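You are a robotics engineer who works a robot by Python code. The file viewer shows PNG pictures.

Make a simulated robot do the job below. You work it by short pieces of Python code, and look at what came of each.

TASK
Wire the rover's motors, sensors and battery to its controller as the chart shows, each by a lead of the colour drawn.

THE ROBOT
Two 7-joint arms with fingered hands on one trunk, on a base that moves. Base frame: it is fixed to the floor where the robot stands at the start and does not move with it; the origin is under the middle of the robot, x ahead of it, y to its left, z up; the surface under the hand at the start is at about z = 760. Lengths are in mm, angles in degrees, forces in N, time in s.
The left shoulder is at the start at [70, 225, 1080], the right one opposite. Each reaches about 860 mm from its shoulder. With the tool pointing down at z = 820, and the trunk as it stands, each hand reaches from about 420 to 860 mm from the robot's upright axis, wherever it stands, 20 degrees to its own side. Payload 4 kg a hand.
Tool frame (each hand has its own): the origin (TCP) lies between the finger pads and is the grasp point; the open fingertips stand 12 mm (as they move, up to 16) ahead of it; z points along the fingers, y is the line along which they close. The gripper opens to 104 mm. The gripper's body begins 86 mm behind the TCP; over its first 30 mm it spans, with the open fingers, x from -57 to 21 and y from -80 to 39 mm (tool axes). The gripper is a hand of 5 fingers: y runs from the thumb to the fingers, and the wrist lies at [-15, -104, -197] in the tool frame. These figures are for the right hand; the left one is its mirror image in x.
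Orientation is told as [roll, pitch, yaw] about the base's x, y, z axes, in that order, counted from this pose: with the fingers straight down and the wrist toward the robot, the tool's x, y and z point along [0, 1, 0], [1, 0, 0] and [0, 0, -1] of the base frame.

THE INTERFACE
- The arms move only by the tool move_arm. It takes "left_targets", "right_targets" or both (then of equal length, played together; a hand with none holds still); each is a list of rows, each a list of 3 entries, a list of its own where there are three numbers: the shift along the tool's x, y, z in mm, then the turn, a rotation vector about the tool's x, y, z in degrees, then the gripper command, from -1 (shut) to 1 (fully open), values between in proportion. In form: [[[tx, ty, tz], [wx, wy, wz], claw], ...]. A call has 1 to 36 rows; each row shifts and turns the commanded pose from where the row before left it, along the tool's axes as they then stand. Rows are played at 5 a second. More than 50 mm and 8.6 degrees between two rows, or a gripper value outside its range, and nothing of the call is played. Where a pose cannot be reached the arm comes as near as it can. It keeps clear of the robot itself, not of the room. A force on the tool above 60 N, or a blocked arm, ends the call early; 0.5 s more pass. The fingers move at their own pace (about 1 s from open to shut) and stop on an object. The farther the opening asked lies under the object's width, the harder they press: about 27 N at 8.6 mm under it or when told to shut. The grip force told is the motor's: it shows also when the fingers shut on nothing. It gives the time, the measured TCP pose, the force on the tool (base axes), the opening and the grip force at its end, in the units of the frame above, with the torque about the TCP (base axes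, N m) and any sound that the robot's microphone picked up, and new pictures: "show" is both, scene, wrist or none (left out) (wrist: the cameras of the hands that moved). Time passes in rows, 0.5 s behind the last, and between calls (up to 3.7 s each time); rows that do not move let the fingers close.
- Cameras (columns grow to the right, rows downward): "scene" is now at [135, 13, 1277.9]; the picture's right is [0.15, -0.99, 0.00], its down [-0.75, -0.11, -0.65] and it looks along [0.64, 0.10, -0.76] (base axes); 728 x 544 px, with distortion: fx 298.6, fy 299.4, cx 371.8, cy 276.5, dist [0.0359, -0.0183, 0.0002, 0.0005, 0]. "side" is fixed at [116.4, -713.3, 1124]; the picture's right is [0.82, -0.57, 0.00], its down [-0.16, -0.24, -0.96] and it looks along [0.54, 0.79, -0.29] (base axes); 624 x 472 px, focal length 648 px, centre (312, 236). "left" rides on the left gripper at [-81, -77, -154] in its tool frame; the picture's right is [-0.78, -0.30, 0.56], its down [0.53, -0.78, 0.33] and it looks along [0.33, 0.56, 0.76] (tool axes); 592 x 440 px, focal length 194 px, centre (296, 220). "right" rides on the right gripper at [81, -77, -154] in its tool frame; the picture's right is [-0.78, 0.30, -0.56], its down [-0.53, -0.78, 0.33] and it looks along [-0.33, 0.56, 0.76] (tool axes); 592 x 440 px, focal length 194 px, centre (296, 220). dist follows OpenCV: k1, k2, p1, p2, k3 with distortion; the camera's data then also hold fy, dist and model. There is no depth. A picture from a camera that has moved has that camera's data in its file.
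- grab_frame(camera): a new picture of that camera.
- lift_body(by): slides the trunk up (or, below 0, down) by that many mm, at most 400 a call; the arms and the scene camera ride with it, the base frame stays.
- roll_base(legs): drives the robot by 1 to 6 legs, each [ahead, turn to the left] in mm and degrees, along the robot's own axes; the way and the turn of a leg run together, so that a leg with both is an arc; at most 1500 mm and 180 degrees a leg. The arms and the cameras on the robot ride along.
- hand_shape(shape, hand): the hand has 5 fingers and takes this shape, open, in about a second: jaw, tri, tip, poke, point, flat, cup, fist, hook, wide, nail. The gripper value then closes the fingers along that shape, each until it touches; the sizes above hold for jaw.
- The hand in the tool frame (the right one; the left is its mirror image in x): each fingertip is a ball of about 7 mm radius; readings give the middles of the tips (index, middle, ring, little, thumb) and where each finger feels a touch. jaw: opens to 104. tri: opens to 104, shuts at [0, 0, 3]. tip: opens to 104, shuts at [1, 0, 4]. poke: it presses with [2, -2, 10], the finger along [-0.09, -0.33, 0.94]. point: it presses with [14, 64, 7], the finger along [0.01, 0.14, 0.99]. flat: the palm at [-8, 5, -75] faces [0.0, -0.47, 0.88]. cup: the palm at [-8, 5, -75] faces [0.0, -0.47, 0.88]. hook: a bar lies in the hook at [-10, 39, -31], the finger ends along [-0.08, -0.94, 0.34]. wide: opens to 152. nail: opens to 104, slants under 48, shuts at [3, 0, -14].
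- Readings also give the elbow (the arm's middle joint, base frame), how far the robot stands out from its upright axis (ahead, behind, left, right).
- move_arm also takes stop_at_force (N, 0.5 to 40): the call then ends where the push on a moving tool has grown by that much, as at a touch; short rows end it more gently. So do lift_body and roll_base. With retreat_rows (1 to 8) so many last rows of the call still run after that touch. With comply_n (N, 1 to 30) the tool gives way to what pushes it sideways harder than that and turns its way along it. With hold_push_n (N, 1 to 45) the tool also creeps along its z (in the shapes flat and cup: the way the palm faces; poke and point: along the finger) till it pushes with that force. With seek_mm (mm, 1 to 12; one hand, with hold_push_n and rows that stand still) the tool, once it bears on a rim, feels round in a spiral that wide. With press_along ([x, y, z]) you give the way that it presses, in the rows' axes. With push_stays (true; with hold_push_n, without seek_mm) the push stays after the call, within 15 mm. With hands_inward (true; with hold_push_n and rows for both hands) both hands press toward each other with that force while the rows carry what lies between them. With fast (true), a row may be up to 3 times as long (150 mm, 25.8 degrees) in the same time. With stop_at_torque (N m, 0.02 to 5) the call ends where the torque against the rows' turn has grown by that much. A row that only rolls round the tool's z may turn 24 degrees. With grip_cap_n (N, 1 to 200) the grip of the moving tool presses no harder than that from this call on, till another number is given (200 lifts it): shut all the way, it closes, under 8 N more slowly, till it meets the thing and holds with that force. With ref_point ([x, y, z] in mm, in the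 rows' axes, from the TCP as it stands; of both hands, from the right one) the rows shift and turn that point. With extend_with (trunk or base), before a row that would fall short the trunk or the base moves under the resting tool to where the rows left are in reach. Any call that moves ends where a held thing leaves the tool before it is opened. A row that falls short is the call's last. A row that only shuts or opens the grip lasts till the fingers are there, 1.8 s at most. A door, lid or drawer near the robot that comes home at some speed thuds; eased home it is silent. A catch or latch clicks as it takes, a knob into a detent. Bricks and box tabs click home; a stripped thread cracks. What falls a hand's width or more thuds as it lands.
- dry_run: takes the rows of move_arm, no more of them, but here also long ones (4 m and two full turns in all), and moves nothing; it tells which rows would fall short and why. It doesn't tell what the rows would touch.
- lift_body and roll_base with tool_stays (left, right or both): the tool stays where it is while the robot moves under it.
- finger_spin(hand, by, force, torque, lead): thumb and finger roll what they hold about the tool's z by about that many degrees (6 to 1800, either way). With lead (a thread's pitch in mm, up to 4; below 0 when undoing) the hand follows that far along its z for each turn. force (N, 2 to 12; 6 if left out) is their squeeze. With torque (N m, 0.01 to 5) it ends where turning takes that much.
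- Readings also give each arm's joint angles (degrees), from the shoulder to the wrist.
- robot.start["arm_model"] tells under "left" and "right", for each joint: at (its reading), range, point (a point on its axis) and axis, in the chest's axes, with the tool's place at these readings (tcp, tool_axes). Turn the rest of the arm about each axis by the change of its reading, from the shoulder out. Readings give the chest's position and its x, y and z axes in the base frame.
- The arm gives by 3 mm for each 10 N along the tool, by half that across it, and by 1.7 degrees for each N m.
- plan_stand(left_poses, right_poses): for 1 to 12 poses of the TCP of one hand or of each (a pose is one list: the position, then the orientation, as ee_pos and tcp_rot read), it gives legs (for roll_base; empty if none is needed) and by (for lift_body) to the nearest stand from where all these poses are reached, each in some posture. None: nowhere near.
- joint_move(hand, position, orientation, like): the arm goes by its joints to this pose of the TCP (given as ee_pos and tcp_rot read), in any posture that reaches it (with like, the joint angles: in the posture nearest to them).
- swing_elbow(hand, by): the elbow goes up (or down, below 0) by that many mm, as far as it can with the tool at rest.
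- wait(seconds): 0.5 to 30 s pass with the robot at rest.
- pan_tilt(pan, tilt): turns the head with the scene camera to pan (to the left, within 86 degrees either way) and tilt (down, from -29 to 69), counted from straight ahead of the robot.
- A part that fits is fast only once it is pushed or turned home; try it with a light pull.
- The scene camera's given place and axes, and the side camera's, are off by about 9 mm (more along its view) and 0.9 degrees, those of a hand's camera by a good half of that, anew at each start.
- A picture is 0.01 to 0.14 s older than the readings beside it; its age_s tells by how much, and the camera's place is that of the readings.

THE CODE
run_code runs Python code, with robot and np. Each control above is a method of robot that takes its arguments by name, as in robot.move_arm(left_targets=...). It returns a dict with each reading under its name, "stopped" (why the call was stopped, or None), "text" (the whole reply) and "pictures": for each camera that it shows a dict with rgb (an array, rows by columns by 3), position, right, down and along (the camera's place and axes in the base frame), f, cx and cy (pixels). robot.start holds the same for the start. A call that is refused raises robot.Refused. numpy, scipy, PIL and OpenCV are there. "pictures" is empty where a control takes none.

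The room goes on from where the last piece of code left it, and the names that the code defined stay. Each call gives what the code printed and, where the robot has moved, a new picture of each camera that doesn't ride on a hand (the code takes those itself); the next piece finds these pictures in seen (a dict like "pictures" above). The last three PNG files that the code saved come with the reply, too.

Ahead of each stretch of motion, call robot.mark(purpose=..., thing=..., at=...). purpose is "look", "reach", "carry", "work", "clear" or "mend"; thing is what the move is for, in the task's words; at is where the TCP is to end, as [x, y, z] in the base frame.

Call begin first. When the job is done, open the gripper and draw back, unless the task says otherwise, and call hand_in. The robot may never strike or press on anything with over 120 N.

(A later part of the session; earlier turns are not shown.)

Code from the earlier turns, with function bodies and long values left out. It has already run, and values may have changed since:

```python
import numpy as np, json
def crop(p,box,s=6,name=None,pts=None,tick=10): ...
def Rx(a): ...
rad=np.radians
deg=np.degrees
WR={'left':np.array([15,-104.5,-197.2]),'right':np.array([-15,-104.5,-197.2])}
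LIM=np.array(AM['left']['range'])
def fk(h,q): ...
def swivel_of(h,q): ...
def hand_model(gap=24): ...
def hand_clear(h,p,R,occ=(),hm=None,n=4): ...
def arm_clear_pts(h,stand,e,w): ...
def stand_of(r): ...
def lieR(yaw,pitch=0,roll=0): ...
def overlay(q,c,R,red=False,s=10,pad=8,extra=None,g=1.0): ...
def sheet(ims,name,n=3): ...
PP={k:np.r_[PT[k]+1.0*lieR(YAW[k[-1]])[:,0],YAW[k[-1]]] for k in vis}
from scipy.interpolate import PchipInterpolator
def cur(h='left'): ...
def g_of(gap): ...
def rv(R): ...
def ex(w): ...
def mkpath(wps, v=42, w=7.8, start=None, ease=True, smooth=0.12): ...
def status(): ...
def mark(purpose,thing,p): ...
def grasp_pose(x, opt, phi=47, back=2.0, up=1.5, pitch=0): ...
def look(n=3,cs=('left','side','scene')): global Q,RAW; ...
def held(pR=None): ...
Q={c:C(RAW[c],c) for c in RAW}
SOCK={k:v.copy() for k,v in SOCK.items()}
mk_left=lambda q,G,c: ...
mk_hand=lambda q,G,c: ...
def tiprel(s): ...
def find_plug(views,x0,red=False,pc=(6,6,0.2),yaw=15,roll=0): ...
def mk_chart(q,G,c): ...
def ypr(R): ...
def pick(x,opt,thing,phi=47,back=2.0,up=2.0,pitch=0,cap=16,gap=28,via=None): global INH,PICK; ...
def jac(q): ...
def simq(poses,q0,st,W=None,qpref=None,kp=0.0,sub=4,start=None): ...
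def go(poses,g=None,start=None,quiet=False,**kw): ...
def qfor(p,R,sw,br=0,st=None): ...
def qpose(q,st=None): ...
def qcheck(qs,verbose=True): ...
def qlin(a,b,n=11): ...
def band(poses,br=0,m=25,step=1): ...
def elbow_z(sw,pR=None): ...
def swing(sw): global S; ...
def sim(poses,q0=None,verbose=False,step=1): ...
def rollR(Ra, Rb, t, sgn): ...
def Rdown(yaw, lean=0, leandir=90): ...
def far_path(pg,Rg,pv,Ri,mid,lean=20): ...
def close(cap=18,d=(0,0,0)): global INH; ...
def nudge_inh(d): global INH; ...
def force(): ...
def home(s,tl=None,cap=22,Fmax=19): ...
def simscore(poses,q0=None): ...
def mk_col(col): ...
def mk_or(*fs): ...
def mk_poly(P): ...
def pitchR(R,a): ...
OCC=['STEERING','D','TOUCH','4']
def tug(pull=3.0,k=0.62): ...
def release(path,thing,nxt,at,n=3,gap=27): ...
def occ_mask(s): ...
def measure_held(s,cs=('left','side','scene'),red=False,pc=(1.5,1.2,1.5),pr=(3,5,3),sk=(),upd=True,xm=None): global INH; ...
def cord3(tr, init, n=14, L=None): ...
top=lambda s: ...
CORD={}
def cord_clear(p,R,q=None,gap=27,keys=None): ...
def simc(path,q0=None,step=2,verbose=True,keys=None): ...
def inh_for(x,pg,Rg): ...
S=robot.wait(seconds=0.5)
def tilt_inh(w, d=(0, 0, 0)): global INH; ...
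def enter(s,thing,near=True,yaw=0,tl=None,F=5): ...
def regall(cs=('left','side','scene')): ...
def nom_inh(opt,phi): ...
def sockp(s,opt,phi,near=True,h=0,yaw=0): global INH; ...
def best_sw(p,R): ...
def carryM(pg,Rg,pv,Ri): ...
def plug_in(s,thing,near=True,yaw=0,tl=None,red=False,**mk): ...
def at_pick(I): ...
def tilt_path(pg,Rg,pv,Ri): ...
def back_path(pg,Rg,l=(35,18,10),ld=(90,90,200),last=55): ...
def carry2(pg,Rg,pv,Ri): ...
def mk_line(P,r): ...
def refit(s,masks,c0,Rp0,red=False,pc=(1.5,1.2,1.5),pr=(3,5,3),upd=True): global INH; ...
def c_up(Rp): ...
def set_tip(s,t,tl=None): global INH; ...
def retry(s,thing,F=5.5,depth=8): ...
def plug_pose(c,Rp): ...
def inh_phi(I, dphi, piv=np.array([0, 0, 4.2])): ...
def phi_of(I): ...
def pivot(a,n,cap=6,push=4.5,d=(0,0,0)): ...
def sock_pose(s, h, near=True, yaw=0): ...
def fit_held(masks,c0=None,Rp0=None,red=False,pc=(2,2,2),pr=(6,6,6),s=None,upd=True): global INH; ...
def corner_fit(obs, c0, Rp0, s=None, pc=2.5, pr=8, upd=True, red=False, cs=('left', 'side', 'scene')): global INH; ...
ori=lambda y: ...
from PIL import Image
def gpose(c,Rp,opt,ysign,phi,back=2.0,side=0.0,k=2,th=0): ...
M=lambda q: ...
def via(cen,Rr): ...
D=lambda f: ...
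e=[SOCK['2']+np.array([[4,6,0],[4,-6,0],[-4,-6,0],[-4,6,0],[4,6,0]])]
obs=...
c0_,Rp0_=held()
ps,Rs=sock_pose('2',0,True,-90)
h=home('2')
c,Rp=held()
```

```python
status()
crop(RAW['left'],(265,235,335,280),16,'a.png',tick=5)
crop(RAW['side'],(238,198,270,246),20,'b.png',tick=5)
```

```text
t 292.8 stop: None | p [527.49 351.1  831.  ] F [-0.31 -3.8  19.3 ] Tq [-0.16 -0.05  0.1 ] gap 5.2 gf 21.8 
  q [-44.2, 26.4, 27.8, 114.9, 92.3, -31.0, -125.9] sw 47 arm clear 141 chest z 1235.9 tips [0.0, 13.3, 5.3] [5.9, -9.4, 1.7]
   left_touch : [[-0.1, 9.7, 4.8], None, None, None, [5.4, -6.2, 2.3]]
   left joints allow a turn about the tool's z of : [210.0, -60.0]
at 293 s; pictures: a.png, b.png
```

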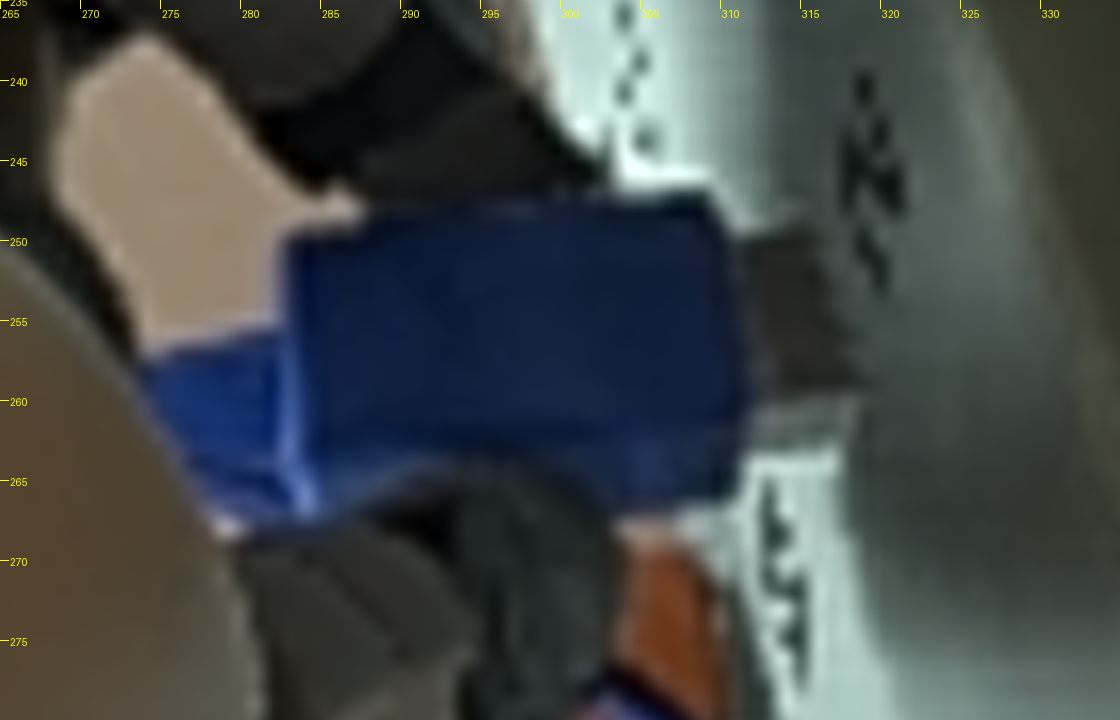

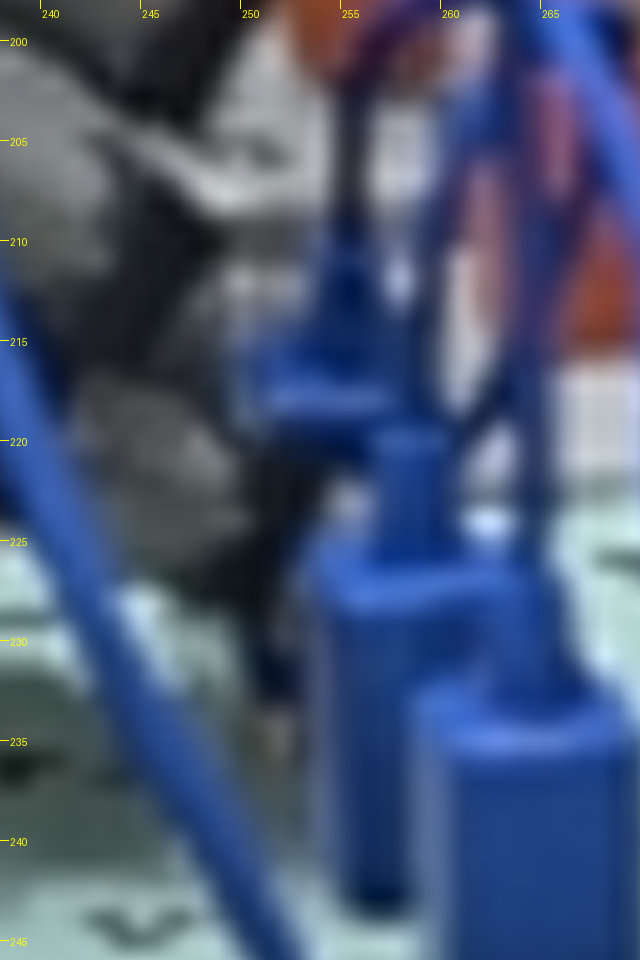

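```python
obs=[('left','top',(282.5,249.3),0.5),('left','top',(283.7,263.5),0.6),('left','bot',(309.8,246.6),0.5),('left','bot',(312.3,260.5),0.6),('left','bot',(311.2,266.2),0.5),
     ('side','top',(249.7,215.7),0.7),('side','rt',(255.5,210.3),0.5),('side','rb',(255.3,216.3),0.5),('side','bot',(251.2,233.3),0.7)]
c,Rp=corner_fit(obs,SOCK['2']+[0.5,-3,20],Rx(np.array(rad(9)))@held()[1],'2',pc=2,pr=6,upd=False,cs=('left','side'))
print(c-SOCK['2'],Rp.round(2))
```

```text
cost 11.4 axis [ 0.01  0.12 -0.99] wide [0.01 0.99 0.12] in hand [1.27 2.85 1.2 ] phi -53.6 ('tip', array([ 1.74, -0.35, -5.72]))
  touches in plug axes [array([ 1.9, -2.1, -7.3]), array([-1. , -3.3,  9.4])]
[ 1.55 -3.3  19.51] [[ 0.01 -1.    0.01]
 [ 0.12  0.01  0.99]
 [-0.99 -0.01  0.12]]
at 293 s; pictures: a.png
```

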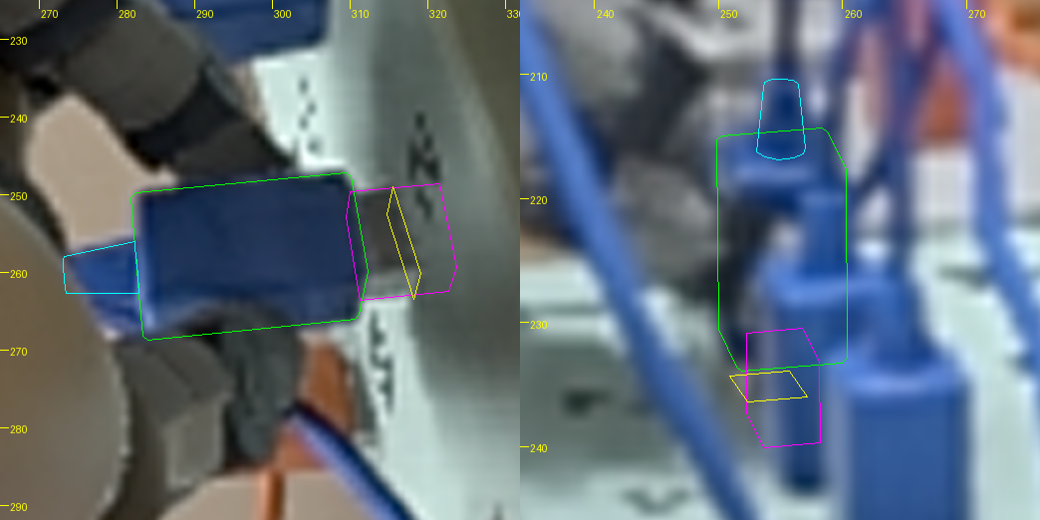

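```python
def rock(w,d,n=3,piv=None,**kw):
    p,R=cur(); ps=[]
    for i in range(n):
        f=(i+1)/n; E=ex(rad(np.array(w,float))*f); ps.append((piv+E@(p-piv)+np.array(d)*f,E@R))
    go(ps+[ps[-1]],**kw)
mark('work','blue lead plug for socket 2',cur()[0]+[0,3,-4])
rock((-7,0,0),(-0.5,2.0,0),4,SOCK['2']+[0,0,-3]); print(S.get('heard'))
look(4); regall()
crop(RAW['left'],(265,235,335,280),16,'a.png',tick=5)
```

```text
t 293.9 stop: None | p [526.09 354.32 825.9 ] F [ 0.07 -5.25 10.9 ] Tq [-0.16 -0.04  0.  ] gap 5.0 gf 22.2 
  q [-41.7, 22.2, 30.8, 110.0, 104.8, -37.8, -136.2] sw 43 arm clear 124 chest z 1237.3 tips [-0.7, 14.4, 5.3] [6.4, -9.2, 2.6]
   left_touch : [[-0.4, 11.1, 5.1], None, None, None, [4.8, -4.0, 2.2]]
   left joints allow a turn about the tool's z of : [230.0, -70.0]
   heard : snap
  err [-0.89 -1.46 -4.99] [-0.1   0.42 -0.38]
snap
at 294 s; pictures: scene, side, a.png
```

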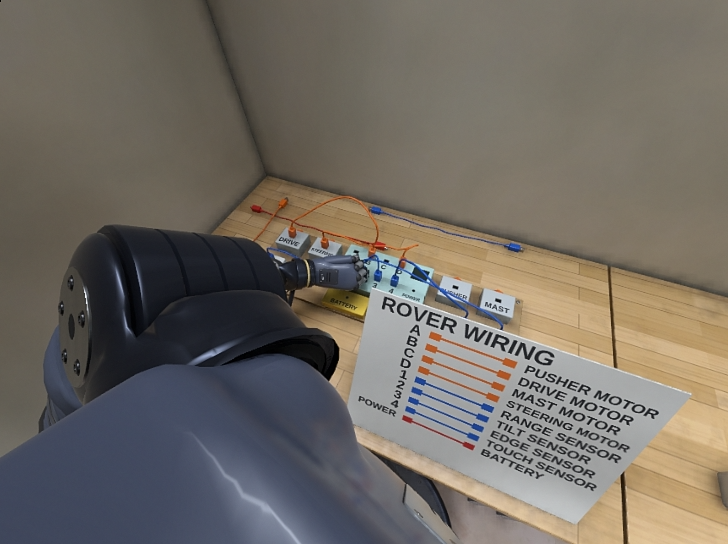

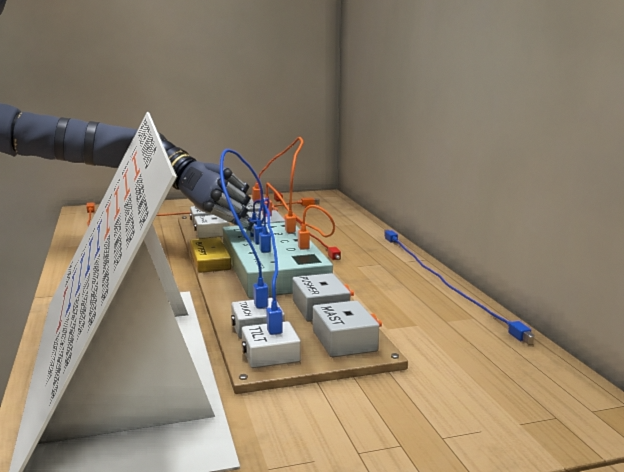

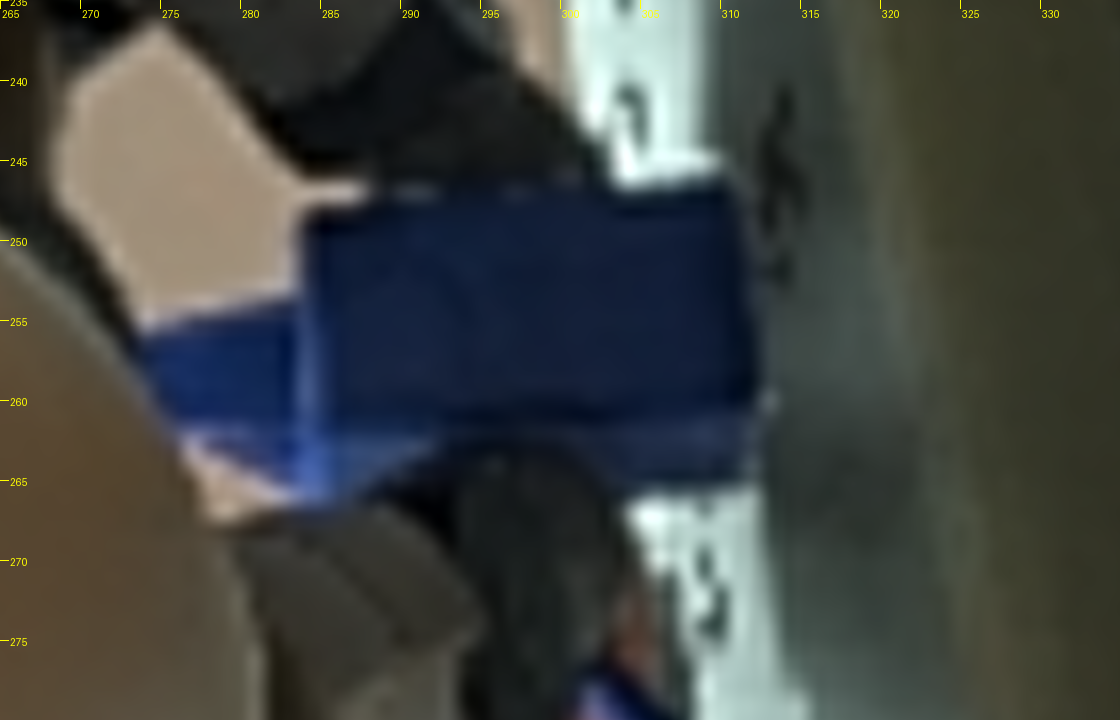

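```python
ok=tug(); print('held',ok); status()
if ok: OCC.append('2')
look(4); regall()
crop(RAW['left'],(265,235,335,280),12,'a.png',tick=5)
```

```text
tug: rose 3.4 F [ 0.47 -5.75 -3.51]
held True
t 295.2 stop: None | p [526.82 355.93 829.3 ] F [ 0.76 -5.75 -3.4 ] Tq [-0.02  0.02 -0.02] gap 4.9 gf 22.2 
  q [-42.3, 22.9, 30.9, 110.9, 103.9, -37.4, -134.3] sw 44 arm clear 129 chest z 1237.4 tips [-1.9, 15.0, 5.0] [3.2, -10.5, 2.2]
   left_mean force : [-1.38, -5.6, -3.51]
   left_touch : [[-1.0, 10.1, 4.2], None, None, None, [2.9, -5.2, 3.5]]
   right_mean force : [-0.02, 0.29, -0.01]
   left joints allow a turn about the tool's z of : [220.0, -70.0]
at 295 s; pictures: scene, side, a.png
```

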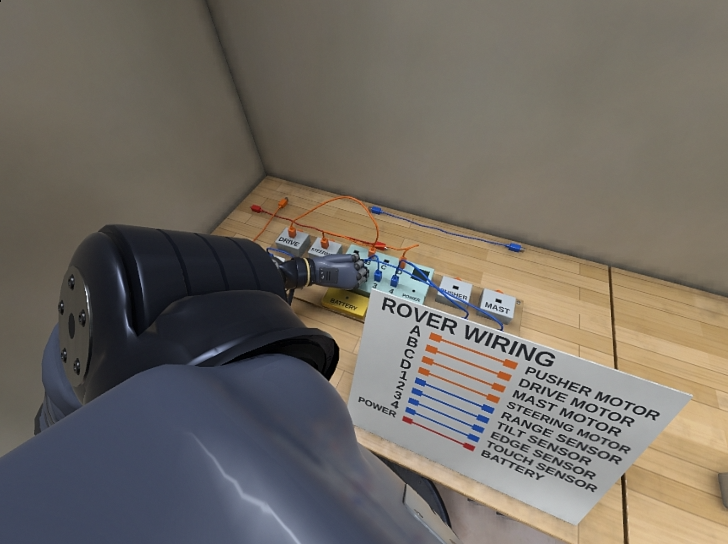

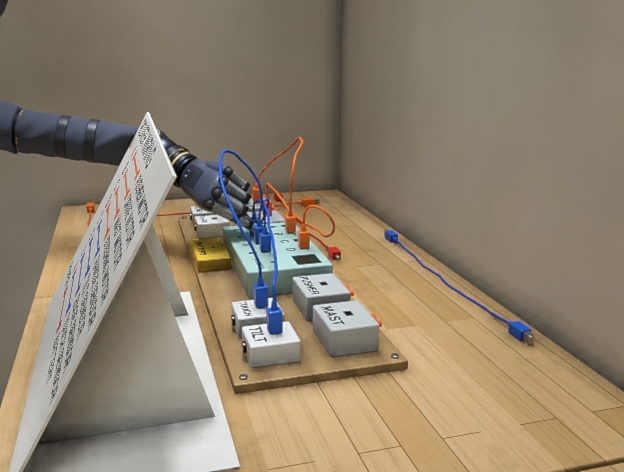

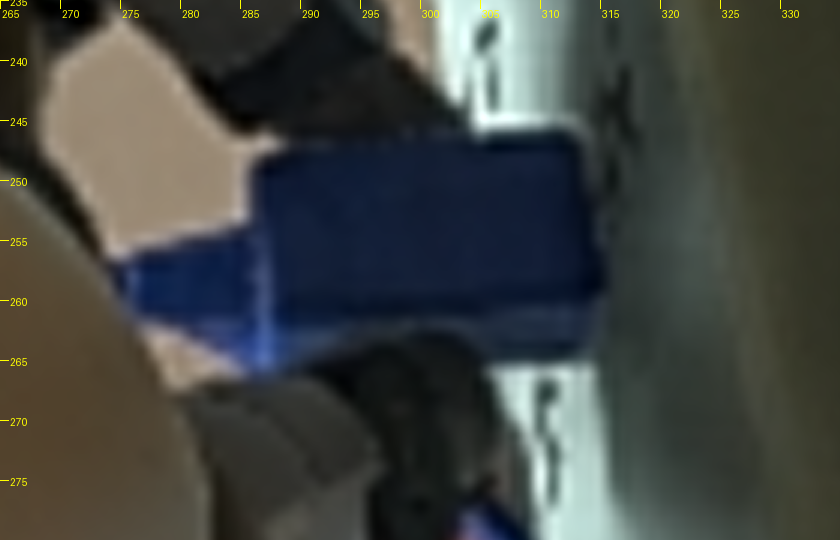

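```python
CORD['2']=np.array(Pchip:=PchipInterpolator(np.arange(7),np.array([top('2'),(529,345,872),(535,315,878),(540,260,872),(525,150,868),(492,40,866),top('TILT')]))(np.linspace(0,6,60)))
for k,opt in (('O1R',2),('O1L',1),('O3F',2),('O3F',1),('O3N',1),('O3N',2),('B3L',1),('B3R',2)):
    for phi,pitch in ((47,0),(47,10),(58,0)):
        pg,Rg=grasp_pose(PP[k],opt,phi,2,2,pitch); print(k,opt,phi,pitch,best_sw(pg,Rg),'wrist',(pg+Rg@WR['left']).round(),hand_clear('left',pg,Rg,OCC,hand_model(24),1),cord_clear(pg,Rg,None,24)[0])
print()
for s,opts in (('C',(2,)),('A',(1,2)),('MAST',(1,2)),('PUSHER',(1,2)),('1',(1,2)),('RANGE',(1,2))):
    for opt in opts:
        for near in (True,False):
            for phi in (40,50):
                ps,Rs=sockp(s,opt,phi,near,0); print(s,'opt',opt,'near' if near else 'far',phi,best_sw(ps,Rs),hand_clear('left',ps,Rs,OCC,hand_model(14),1),cord_clear(ps,Rs,None,14)[:3])
```

```text
O1R 2 47 0 none wrist [154. 517. 905.] [(7.7, 'curled', 'table')] (195, '3', 'palm')
O1R 2 47 10 none wrist [132. 517. 885.] [(10.4, 'fingers', 'table')] (200, '3', 'palm')
O1R 2 58 0 none wrist [154. 488. 931.] [(12.5, 'fingers', 'table')] (194, '3', 'palm')
O1L 1 47 0 (50, 60) wrist [153. 654. 926.] [(9.8, 'fingers', 'table')] (223, '3', 'palm')
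O1L 1 47 10 (60, 60) wrist [128. 654. 905.] [(9.0, 'fingers', 'table')] (232, '3', 'palm')
O1L 1 58 0 (30, 60) wrist [153. 687. 947.] [(11.4, 'fingers', 'table')] (229, '3', 'palm')
O3F 2 47 0 (30, 130) wrist [565. 608. 905.] [(7.7, 'curled', 'table')] (11, 'B', 'wrist')
O3F 2 47 10 (30, 130) wrist [564. 586. 885.] [(-9.5, 'wrist', 'plugDRIVE')] (-17, 'B', 'wrist')
O3F 2 58 0 (30, 130) wrist [594. 607. 931.] [(12.5, 'fingers', 'table')] (28, 'B', 'wrist')
O3F 1 47 0 out wrist [594. 816. 926.] [(-30.3, 'wrist', 'lwall')] (115, 'B', 'palm')
O3F 1 47 10 out wrist [594. 842. 905.] [(-56.0, 'wrist', 'lwall')] (123, 'B', 'palm')
O3F 1 58 0 out wrist [626. 815. 947.] [(-29.3, 'wrist', 'lwall')] (121, 'B', 'palm')
O3N 1 47 0 (30, 100) wrist [433. 606. 926.] [(5.5, 'cam', 'plugEDGE')] (16, '3', 'cam')
O3N 1 47 10 (30, 130) wrist [433. 581. 905.] [(-8.5, 'cam', 'EDGE_m')] (11, '3', 'cam')
O3N 1 58 0 (30, 80) wrist [400. 606. 947.] [(11.4, 'fingers', 'table')] (22, '3', 'cam')
O3N 2 47 0 out wrist [452. 816. 905.] [(-29.6, 'wrist', 'lwall')] (119, '3', 'palm')
O3N 2 47 10 out wrist [451. 838. 885.] [(-51.7, 'wrist', 'lwall')] (123, '3', 'palm')
O3N 2 58 0 none wrist [423. 815. 931.] [(-29.2, 'wrist', 'lwall')] (121, '3', 'palm')
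B3L 1 47 0 (30, 130) wrist [690. 296. 926.] [(-1.6, 'palm', 'back')] (51, 'D', 'wrist')
B3L 1 47 10 (30, 130) wrist [664. 297. 905.] [(5.0, 'curled', 'back')] (24, 'D', 'wrist')
B3L 1 58 0 (30, 130) wrist [691. 329. 947.] [(-2.2, 'palm', 'back')] (37, 'B', 'wrist')
B3R 2 47 0 (60, 130) wrist [691. 152. 905.] [(-1.2, 'fingers', 'back')] (62, 'D', 'wrist')
B3R 2 47 10 (70, 130) wrist [669. 152. 885.] [(3.7, 'curled', 'back')] (46, 'D', 'wrist')
B3R 2 58 0 (50, 130) wrist [691. 123. 931.] [(-1.5, 'fingers', 'back')] (94, 'D', 'wrist')

C opt 2 near 40 (40, 120) [(7.3, 'fingers', 'plugD')] [(-34, '4', 'wrist'), (-6, 'D', 'palm'), (7, '2', 'cam')]
C opt 2 near 50 (40, 120) [(3.0, 'fingers', 'plugD')] [(-26, '4', 'wrist'), (-12, 'D', 'palm'), (-5, '2', 'cam')]
C opt 2 far 40 (60, 130) [(7.2, 'fingers', 'plugB')] [(-17, 'B', 'palm'), (7, '3', 'curled'), (15, '2', 'curled')]
C opt 2 far 50 (60, 130) [(2.8, 'fingers', 'plugB')] [(-7, 'B', 'palm'), (6, 'D', 'palm'), (7, '3', 'curled')]
A opt 1 near 40 (30, 130) [(5.8, 'curled', 'plugSTEERING')] [(-5, 'D', 'fingers'), (11, 'B', 'palm'), (44, '3', 'tips')]
A opt 1 near 50 (30, 120) [(-1.6, 'curled', 'plugSTEERING')] [(-6, 'D', 'fingers'), (14, 'B', 'palm'), (22, '3', 'flange')]
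A opt 1 far 40 (110, 130) [(-4.2, 'curled', 'plugB')] [(-12, 'B', 'palm'), (-9, 'D', 'fingers'), (5, '3', 'palm')]
A opt 1 far 50 (120, 130) [(-8.1, 'curled', 'plugB')] [(-8, 'D', 'fingers'), (-7, 'B', 'curled'), (4, '3', 'palm')]
A opt 2 near 40 (30, 120) [(7.3, 'fingers', 'plugB')] [(-13, 'B', 'palm'), (-6, 'D', 'fingers'), (-2, '4', 'wrist')]
A opt 2 near 50 (30, 120) [(3.0, 'fingers', 'plugB')] [(-34, '4', 'wrist'), (-16, 'B', 'palm'), (-8, 'D', 'fingers')]
A opt 2 far 40 (70, 130) [(9.1, 'tips', 'ctl')] [(-19, 'B', 'palm'), (-1, 'D', 'curled'), (41, '3', 'tips')]
A opt 2 far 50 (90, 130) [(9.1, 'tips', 'ctl')] [(-16, 'B', 'palm'), (-6, 'D', 'curled'), (41, '3', 'tips')]
MAST opt 1 near 40 (50, 110) [(9.2, 'tips', 'MAST_m')] [(-37, '4', 'wrist'), (15, '2', 'flange'), (96, 'D', 'palm')]
MAST opt 1 near 50 (40, 120) [(6.9, 'curled', 'PUSHER_m')] [(-15, '4', 'wrist'), (-4, '2', 'flange'), (89, 'D', 'palm')]
MAST opt 1 far 40 out [(9.2, 'tips', 'MAST_m')] [(54, '2', 'curled'), (94, '4', 'tips'), (210, 'D', 'tips')]
MAST opt 1 far 50 out [(9.2, 'tips', 'MAST_m')] [(55, '2', 'curled'), (94, '4', 'tips'), (210, 'D', 'tips')]
MAST opt 2 near 40 (80, 130) [(9.2, 'tips', 'MAST_m')] [(65, '2', 'fingers'), (95, '4', 'tips'), (201, 'D', 'curled')]
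MAST opt 2 near 50 (90, 130) [(9.2, 'tips', 'MAST_m')] [(67, '2', 'fingers'), (95, '4', 'tips'), (210, 'D', 'tips')]
MAST opt 2 far 40 (40, 130) [(9.2, 'tips', 'MAST_m')] [(26, '2', 'fingers'), (28, 'D', 'cam'), (56, '4', 'fingers')]
MAST opt 2 far 50 (30, 130) [(9.2, 'tips', 'MAST_m')] [(15, 'D', 'cam'), (21, '2', 'palm'), (53, '4', 'fingers')]
PUSHER opt 1 near 40 (30, 120) [(9.2, 'tips', 'PUSHER_m')] [(-30, '4', 'flange'), (5, '2', 'palm'), (10, 'D', 'palm')]
PUSHER opt 1 near 50 (30, 120) [(2.8, 'curled', 'ctl')] [(-24, '4', 'flange'), (-14, '2', 'palm'), (13, 'D', 'palm')]
PUSHER opt 1 far 40 out [(9.2, 'tips', 'PUSHER_m')] [(27, '2', 'curled'), (51, '4', 'curled'), (116, 'D', 'tips')]
PUSHER opt 1 far 50 out [(6.9, 'curled', 'MAST_m')] [(29, '2', 'fingers'), (50, '4', 'curled'), (116, 'D', 'tips')]
PUSHER opt 2 near 40 (90, 130) [(9.2, 'tips', 'PUSHER_m')] [(32, '2', 'fingers'), (48, '4', 'flange'), (103, 'D', 'curled')]
PUSHER opt 2 near 50 (110, 130) [(9.2, 'tips', 'PUSHER_m')] [(27, '2', 'flange'), (51, '4', 'flange'), (114, 'D', 'curled')]
PUSHER opt 2 far 40 (30, 130) [(9.2, 'tips', 'PUSHER_m')] [(4, '2', 'fingers'), (24, 'D', 'palm'), (50, 'B', 'cam')]
PUSHER opt 2 far 50 (30, 130) [(9.2, 'tips', 'PUSHER_m')] [(1, '2', 'palm'), (3, 'D', 'palm'), (49, '4', 'palm')]
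1 opt 1 near 40 (30, 130) [(9.1, 'tips', 'ctl')] [(0, '3', 'tips'), (5, 'D', 'curled'), (41, '2', 'tips')]
1 opt 1 near 50 (30, 130) [(7.4, 'palm', 'plugSTEERING')] [(0, '3', 'tips'), (4, 'D', 'curled'), (41, '2', 'tips')]
1 opt 1 far 40 (100, 130) [(-4.2, 'curled', 'plug2')] [(-7, '2', 'palm'), (0, '3', 'curled'), (8, '4', 'palm')]
1 opt 1 far 50 (110, 130) [(-8.1, 'curled', 'plug2')] [(-15, '2', 'palm'), (-6, 'D', 'flange'), (-3, '3', 'curled')]
1 opt 2 near 40 (50, 110) [(6.1, 'wrist', 'chart')] [(-1, '3', 'palm'), (4, '2', 'palm'), (16, 'B', 'fingers')]
1 opt 2 near 50 (60, 120) [(2.9, 'fingers', 'plug2')] [(-10, '3', 'palm'), (-9, '2', 'palm'), (11, '4', 'wrist')]
1 opt 2 far 40 (70, 120) [(9.1, 'tips', 'ctl')] [(-7, 'B', 'flange'), (1, '3', 'tips'), (6, 'D', 'fingers')]
1 opt 2 far 50 (70, 130) [(9.1, 'tips', 'ctl')] [(-15, 'B', 'flange'), (1, '3', 'tips'), (5, 'D', 'fingers')]
RANGE opt 1 near 40 (30, 80) [(-6.6, 'curled', 'plugEDGE')] [(-3, '3', 'curled'), (53, 'B', 'curled'), (78, 'D', 'fingers')]
RANGE opt 1 near 50 (30, 80) [(-10.4, 'curled', 'plugEDGE')] [(1, '3', 'curled'), (52, 'B', 'curled'), (80, 'D', 'fingers')]
RANGE opt 1 far 40 (100, 120) [(9.3, 'tips', 'RANGE_m')] [(-31, 'B', 'wrist'), (1, '3', 'curled'), (14, 'D', 'flange')]
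RANGE opt 1 far 50 (110, 120) [(9.3, 'tips', 'RANGE_m')] [(-47, 'B', 'wrist'), (-1, '3', 'curled'), (11, 'D', 'flange')]
RANGE opt 2 near 40 (30, 110) [(9.3, 'tips', 'RANGE_m')] [(-3, '3', 'curled'), (46, 'D', 'fingers'), (73, 'B', 'curled')]
RANGE opt 2 near 50 (30, 120) [(9.3, 'tips', 'RANGE_m')] [(-4, '3', 'curled'), (46, 'D', 'palm'), (71, '2', 'palm')]
RANGE opt 2 far 40 (80, 130) [(9.3, 'tips', 'RANGE_m')] [(-4, '3', 'curled'), (45, 'B', 'flange'), (83, 'D', 'fingers')]
RANGE opt 2 far 50 (100, 130) [(9.3, 'tips', 'RANGE_m')] [(-6, '3', 'curled'), (45, 'B', 'flange'), (83, 'D', 'tips')]
at 295 s; pictures: none, as the robot has not moved
```

```python
for phi,pitch in ((42,0),(42,-5),(45,0),(45,-5),(45,-8)):
    pg,Rg=grasp_pose(PP['O3F'],2,phi,2,2,pitch); print(phi,pitch,best_sw(pg,Rg),(pg+Rg@WR['left']).round(),hand_clear('left',pg,Rg,OCC,hand_model(24),3),cord_clear(pg,Rg,qfor(pg,Rg,60),24)[:2])
pg,Rg=grasp_pose(PP['O3F'],2,45,2,2,-4); p,R=cur()
path=mkpath([(p+[-22,-3,16],R),((480,385,895),Rdown(-65,38,175)),((500,530,940),Rdown(-5,25,175)),((610,680,915),Rdown(55,32,180)),((700,708,850),Rg),(pg+[0,0,55],Rg)],v=36,w=7.8)
qs=simc(path,step=2)
```

```text
42 0 (30, 130) [554. 608. 892.] [(2.0, 'curled', 'table'), (6.6, 'wrist', 'plugDRIVE'), (10.5, 'fingers', 'table')] [(6, 'B', 'wrist'), (23, '3', 'forearm')]
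42 -5 (30, 130) [554. 620. 901.] [(0.1, 'curled', 'table'), (8.6, 'fingers', 'table'), (18.4, 'palm', 'table')] [(18, 'B', 'wrist'), (34, '3', 'forearm')]
45 0 (30, 130) [560. 608. 900.] [(5.5, 'curled', 'table'), (10.9, 'fingers', 'table'), (11.7, 'wrist', 'plugDRIVE')] [(9, 'B', 'wrist'), (31, '3', 'forearm')]
45 -5 (30, 130) [561. 620. 909.] [(3.5, 'curled', 'table'), (9.0, 'fingers', 'table'), (23.3, 'palm', 'table')] [(23, 'B', 'wrist'), (42, '3', 'forearm')]
45 -8 (30, 130) [561. 628. 913.] [(2.3, 'curled', 'table'), (7.9, 'fingers', 'table'), (21.8, 'palm', 'table')] [(31, 'B', 'wrist'), (48, '3', 'forearm')]
n=27 room 79@25 body 57 joint 0(j1)@8 hand (5.3, 'tips', 'plug2')@0 max dq 13 end sw -26 [ 18.  24.  70.  66.  -8. -41.  61.]
cords (7, '3', 'tips') @ 0
  0 [510. 353. 841.] sw 45 [ -45.   22.   32.  115.  103.  -37. -133.] (5.3, 'tips', 'plug2') (7, '3', 'tips')
  2 [486. 365. 876.] sw 54 [ -55.   24.   36.  124.   99.  -30. -110.] (38.5, 'tips', 'plug2') (29, '2', 'tips')
  4 [480. 391. 899.] sw 61 [-62.  27.  42. 128.  95. -27. -87.] (61.6, 'tips', 'plug2') (49, '2', 'tips')
  6 [482. 422. 915.] sw 62 [-65.  25.  46. 129.  92. -22. -70.] (88.4, 'tips', 'plug2') (70, '3', 'tips')
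  8 [487. 459. 929.] sw 63 [-66.  23.  50. 129.  83. -20. -47.] (111.2, 'tips', 'plugSTEERING') (68, '3', 'tips')
  10 [494. 499. 938.] sw 56 [-61.  20.  56. 128.  71. -27. -26.] (111.1, 'tips', 'plugSTEERING') (60, '3', 'tips')
  12 [502. 537. 940.] sw 47 [-55.  17.  60. 125.  62. -34.  -8.] (97.4, 'tips', 'plugEDGE') (55, '3', 'tips')
  14 [521. 579. 937.] sw 37 [-45.  16.  63. 121.  52. -39.   4.] (85.4, 'tips', 'plugEDGE') (56, '3', 'tips')
  16 [550. 624. 931.] sw 25 [-34.  17.  65. 114.  40. -45.  16.] (84.3, 'tips', 'plugDRIVE') (79, '3', 'tips')
  18 [584. 661. 923.] sw 13 [-21.  19.  66. 107.  27. -50.  27.] (89.1, 'tips', 'plugDRIVE') (87, 'B', 'tips')
  20 [617. 684. 912.] sw 0 [ -9.  20.  66. 100.  13. -54.  37.] (95.0, 'palm', 'lwall') (102, 'B', 'tips')
  22 [652. 698. 893.] sw -10 [  2.  21.  67.  90.   6. -53.  46.] (84.3, 'palm', 'lwall') (103, '3', 'forearm')
  24 [688. 707. 863.] sw -21 [ 13.  22.  69.  77.  -3. -49.  56.] (83.6, 'palm', 'lwall') (74, '3', 'forearm')
  26 [714. 708. 826.] sw -26 [ 18.  24.  70.  66.  -8. -41.  61.] (58.9, 'curled', 'table') (52, '3', 'forearm')
  26 [714. 708. 826.] sw -26 [ 18.  24.  70.  66.  -8. -41.  61.] (58.9, 'curled', 'table') (52, '3', 'forearm')
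at 295 s; pictures: none, as the robot has not moved
```

```python
def score_path(path,q0=None,swr=(35,70),skip=2,keys=None,cmin=20,tail=0):
    st=stand_of(S); q0=S['left_joint angles'] if q0 is None else q0; qs=simq(path,q0,st,sub=2)
    jm=np.minimum(qs-LIM[:,0],LIM[:,1]-qs).min(); sw=deg(swivel_of('left',qs[-1])); dq=np.abs(np.diff(np.r_[[q0],qs],axis=0)).max()
    room=1e9; body=1e9; cc=1e9; hc=1e9
    for i,(q,(p_,R_)) in enumerate(zip(qs,path)):
        if i%2 and i<len(path)-1: continue
        _,_,sh,e_,w_=fk('left',q); d,b=arm_clear_pts('left',st,e_[None],w_); room=min(room,d[0]); body=min(body,b[0])
        if skip<=i<len(path)-tail: cc=min(cc,cord_clear(p_,R_,q,keys=keys)[0][0]); hc=min(hc,hand_clear('left',p_,R_,OCC,None,1)[0][0])
    cost=len(path)+max(0,10-jm)*2+max(0,swr[0]-sw,sw-swr[1])*0.5+max(0,35-room)*0.5+max(0,30-body)*0.5+max(0,cmin-cc)*0.5+max(0,25-hc)*0.5+max(0,dq-14)*0.5
    return cost,dict(n=len(path),jm=round(jm),sw=round(sw),room=round(room),body=round(body),cord=cc,hand=hc,dq=round(dq))
def search(build,x0,sig,iters=150,seed=0,**kw):
    rng=np.random.default_rng(seed); x=np.array(x0,float); sig=np.array(sig,float); best=score_path(build(x),**kw)
    for it in range(iters):
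        y=x+sig*rng.normal(size=len(x))*(rng.random(len(x))<0.4)*(1-0.6*it/iters)
        try: s_=score_path(build(y),**kw)
        except Exception as ex_: continue
        if s_[0]<=best[0]: x,best=y,s_
    print(best,x.round()); return x
def Rw(w,R_): return ex(rad(np.array(w,float)))@R_
import time; t0=time.time()
def build(x): return mkpath([(p+[-22,-3,18],R),(x[0:3],Rw(x[3:6],Rdown(-65,38,175))),(x[6:9],Rw(x[9:12],Rdown(-5,25,175))),(x[12:15],Rw(x[15:18],Rdown(55,32,180))),(pg+[0,0,55],Rg)],v=36,w=7.8)
x=search(build,[490,385,905,0,0,0,530,530,960,0,0,0,630,680,915,0,0,0],[12,20,12,8,8,8,25,30,15,10,10,10,20,15,15,8,8,8],iters=120); print(time.time()-t0)
path=build(x); qs=simc(path,step=2)
```

```text
(np.float64(30.002439636112495), {'n': 29, 'jm': 10, 'sw': 35, 'room': 136, 'body': 49, 'cord': 21, 'hand': 31.1, 'dq': 16}) [489. 394. 894.   5. -15.  12. 556. 550. 965. -12.  11. -14. 665. 689. 929. -13.  16.   5.]
75.75041842460632
n=29 room 136@16 body 47 joint 11(j1)@4 hand (5.9, 'tips', 'plug2')@0 max dq 15 end sw 33 [-11.  43.  35.  66.   5. -42. 110.]
cords (7, '3', 'tips') @ 0
  0 [509. 353. 842.] sw 45 [ -46.   22.   32.  115.  103.  -37. -133.] (5.9, 'tips', 'plug2') (7, '3', 'tips')
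  2 [493. 367. 874.] sw 46 [ -52.   16.   34.  124.   97.  -26. -121.] (31.1, 'tips', 'plug2') (21, '2', 'tips')
  4 [489. 396. 896.] sw 46 [-55.  13.  35. 130.  82. -16. -97.] (57.1, 'tips', 'plug2') (45, '2', 'tips')
  6 [496. 429. 918.] sw 46 [-54.  14.  46. 131.  76. -28. -70.] (91.6, 'tips', 'plug2') (68, '3', 'tips')
  8 [512. 467. 940.] sw 47 [-53.  21.  56. 126.  81. -37. -51.] (105.4, 'tips', 'plugSTEERING') (73, '3', 'tips')
  10 [532. 507. 956.] sw 48 [-53.  30.  63. 117.  88. -45. -38.] (113.8, 'tips', 'plugSTEERING') (65, 'B', 'tips')
  12 [552. 543. 965.] sw 49 [-52.  37.  66. 106.  96. -52. -29.] (114.5, 'tips', 'plugDRIVE') (63, 'B', 'tips')
  14 [571. 575. 964.] sw 51 [-54.  40.  66. 102.  90. -48. -13.] (107.3, 'tips', 'plugDRIVE') (76, 'B', 'tips')
  16 [592. 608. 960.] sw 53 [-54.  43.  65. 100.  77. -45.   9.] (104.8, 'tips', 'plugDRIVE') (85, 'B', 'tips')
  18 [613. 638. 954.] sw 53 [-52.  47.  63.  97.  62. -47.  32.] (109.1, 'tips', 'plugDRIVE') (100, 'B', 'tips')
  20 [636. 665. 945.] sw 52 [-46.  51.  59.  92.  49. -53.  51.] (93.5, 'palm', 'lwall') (116, 'B', 'tips')
  22 [658. 684. 933.] sw 52 [-40.  56.  52.  86.  40. -60.  69.] (81.4, 'palm', 'lwall') (132, 'B', 'tips')
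  24 [678. 696. 912.] sw 50 [-32.  56.  45.  81.  32. -58.  84.] (77.2, 'palm', 'lwall') (143, 'B', 'tips')
  26 [699. 705. 866.] sw 42 [-21.  49.  37.  74.  18. -49.  99.] (79.1, 'palm', 'lwall') (109, 'B', 'wrist')
  28 [714. 708. 826.] sw 33 [-11.  43.  35.  66.   5. -42. 110.] (58.9, 'curled', 'table') (59, 'B', 'wrist')
  28 [714. 708. 826.] sw 33 [-11.  43.  35.  66.   5. -42. 110.] (58.9, 'curled', 'table') (59, 'B', 'wrist')
at 295 s; pictures: none, as the robot has not moved
```

```python
p,R=cur()
mark('clear','blue lead plug in socket 2',path[2][0])
go([(p+[0,-2.5,-1],R),(p+[0,-3.5,-1],R)]+path[:3],g_of(24),quiet=True); print(S['stopped'],force())
if not S['stopped']:
    mark('reach','orange lead for C-MAST',path[-1][0]); go(path[3:],g_of(24))
look(4); regall()
Image.fromarray(np.clip(RAW['left']['rgb'],0,255).astype(np.uint8)).resize((1184,880),Image.BICUBIC).save('b.png')
```

```text
None [ 0.22 -0.35 -0.5 ]
t 302.5 stop: None | p [714.9  706.36 825.1 ] F [-0.16 -1.11  0.2 ] Tq [ 0.01 -0.01  0.02] gap 24.8 gf 0.1 
  q [-7.3, 39.2, 39.7, 65.9, 3.5, -42.1, 102.5] sw 24 arm clear 151 chest z 1236.8 tips [0.1, 20.2, 3.9] [0.6, -19.8, 3.1]
   left joints allow a turn about the tool's z of : [90.0, -80.0]
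  err [ 1.21 -1.86 -1.23] [-0.01 -0.2  -0.42]
no sockets
at 302 s; pictures: scene, side, b.png
```

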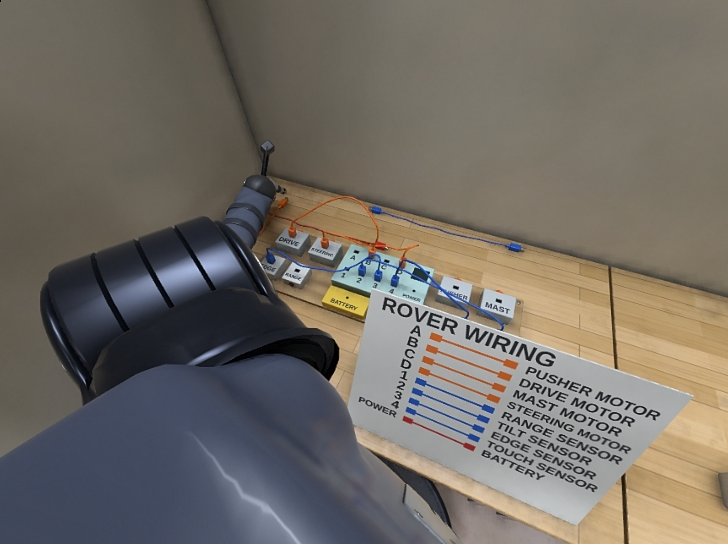

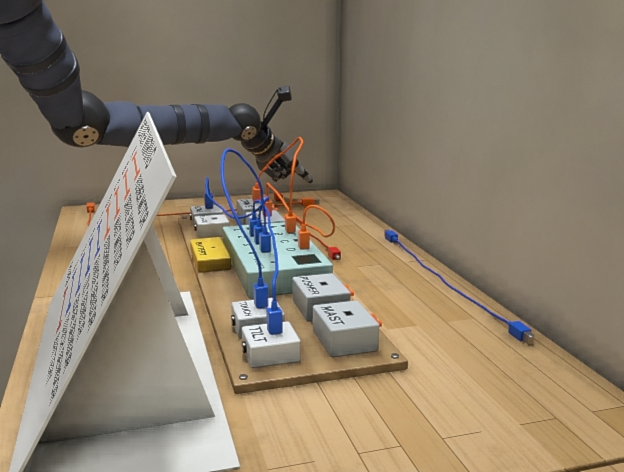

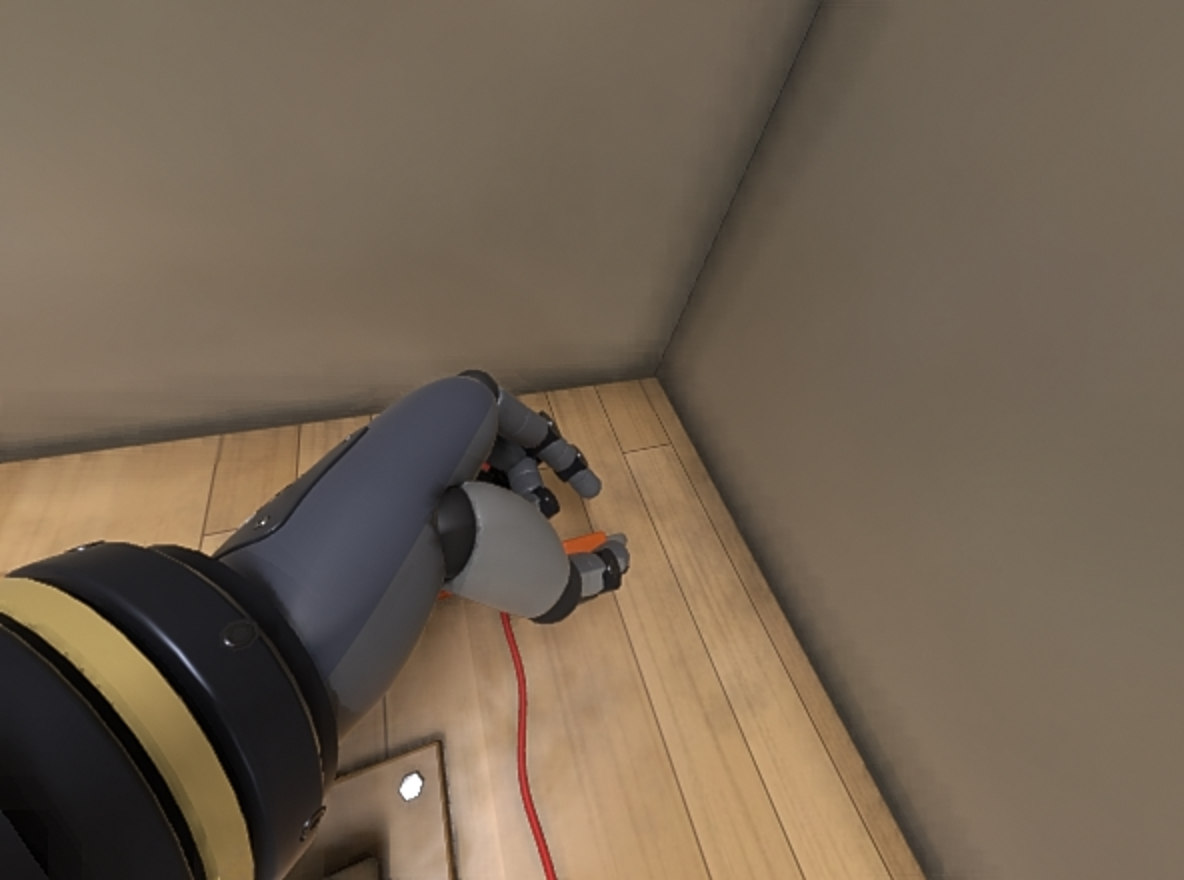

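```python
x=find_plug([(Q['left'],mk_left),(Q['side'],mk_or(mk_hand,mk_chart)),(Q['scene'],mk_hand)],PP['O3F'],pc=(3,3,0.2),yaw=4); print(x,PP['O3F'])
sheet([overlay(Q[k],x[:3],lieR(x[3]),False,pad=14 if k=='left' else 8,g=1.2) for k in ('left','side','scene')],'a.png')
pg,Rg=grasp_pose(x,2,45,2,2,-4); qs=simc(mkpath([(pg,Rg)],v=15),step=1)
```

```text
[718.32 707.49 767.12  -1.02] [718.01 707.93 767.    -1.77]
n=5 room 97@4 body 103 joint 52(j4)@4 hand (4.0, 'curled', 'table')@4 max dq 3 end sw 20 [ -2.  37.  37.  54.  -3. -34. 106.]
cords (18, 'B', 'wrist') @ 4
  0 [715. 707. 818.] sw 23 [ -7.  39.  39.  64.   3. -41. 103.] (50.1, 'curled', 'table') (52, 'B', 'wrist')
  1 [715. 707. 804.] sw 23 [ -5.  38.  39.  62.   1. -39. 104.] (36.8, 'curled', 'table') (42, 'B', 'wrist')
  2 [714. 707. 791.] sw 22 [ -4.  38.  38.  59.  -0. -37. 104.] (23.4, 'curled', 'table') (32, 'B', 'wrist')
  3 [714. 708. 777.] sw 21 [ -3.  37.  38.  56.  -2. -35. 105.] (10.0, 'curled', 'table') (22, 'B', 'wrist')
  4 [714. 708. 771.] sw 20 [ -2.  37.  37.  54.  -3. -34. 106.] (4.0, 'curled', 'table') (18, 'B', 'wrist')
  4 [714. 708. 771.] sw 20 [ -2.  37.  37.  54.  -3. -34. 106.] (4.0, 'curled', 'table') (18, 'B', 'wrist')
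at 302 s; pictures: a.png
```

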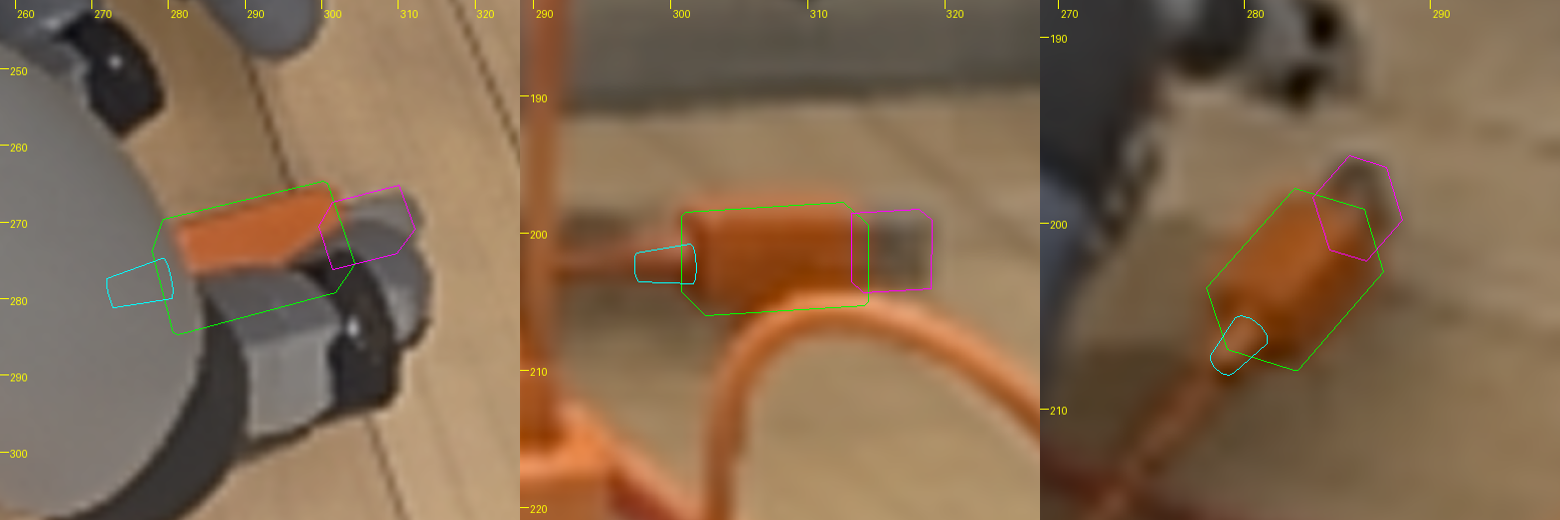

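```python
x[0]+=0.8
pick(x,2,'orange lead for C-MAST',phi=46,back=2.0,up=1.5,pitch=-3,gap=24)
look(3); p,R=cur(); tips=[p+R@np.array(t) for t in (S['left_fingertips'][0],S['left_fingertips'][4])]
x2=find_plug([(Q['left'],mk_left)],x,pc=(3,3,0.2),yaw=4); print(x2,[((t-x2[:3])@lieR(x2[3])).round(1) for t in tips])
sheet([overlay(Q['left'],x2[:3],lieR(x2[3]),False,pad=22,s=8,g=1.2)],'a.png')
```

```text
[(5.1, 'curled', 'table'), (9.5, 'fingers', 'table'), (19.6, 'wrist', 'plugDRIVE'), (24.6, 'flange', 'plugDRIVE')]
above: err [-0.35  1.49  0.71] None
t 305.5 stop: stopped in row 4 (left hand): the force on the tool changed by as much as was asked; the commanded pose now lies on the row's line, as far along as the tool got | p [714.17 708.55 773.9 ] F [ 1.01 -0.19  1.8 ] Tq [ 0.05 -0.03 -0.02] gap 25.0 gf 0.1 
  q [-1.4, 37.2, 37.6, 54.7, -4.3, -34.7, 104.8] sw 20 arm clear 100 chest z 1236.8 tips [-0.1, 19.4, 4.4] [0.6, -19.8, 3.1]
   left_touch : [[5.6, 20.7, 10.9], None, None, None, None]
   left joints allow a turn about the tool's z of : [70.0, -70.0]
   stopped in row 4 (left hand) : the force on the tool changed by as much as was asked; the commanded pose now lies on the row's line, as far along as the tool got
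  err [-0.52  0.26  2.91] [ 0.1  0.1 -0.1]
[718.18 707.47 767.04  -0.24] [array([-0.6, 20.2,  2.8]), array([ -2.6, -18.9,   5.2])]
at 306 s; pictures: scene, side, a.png
```

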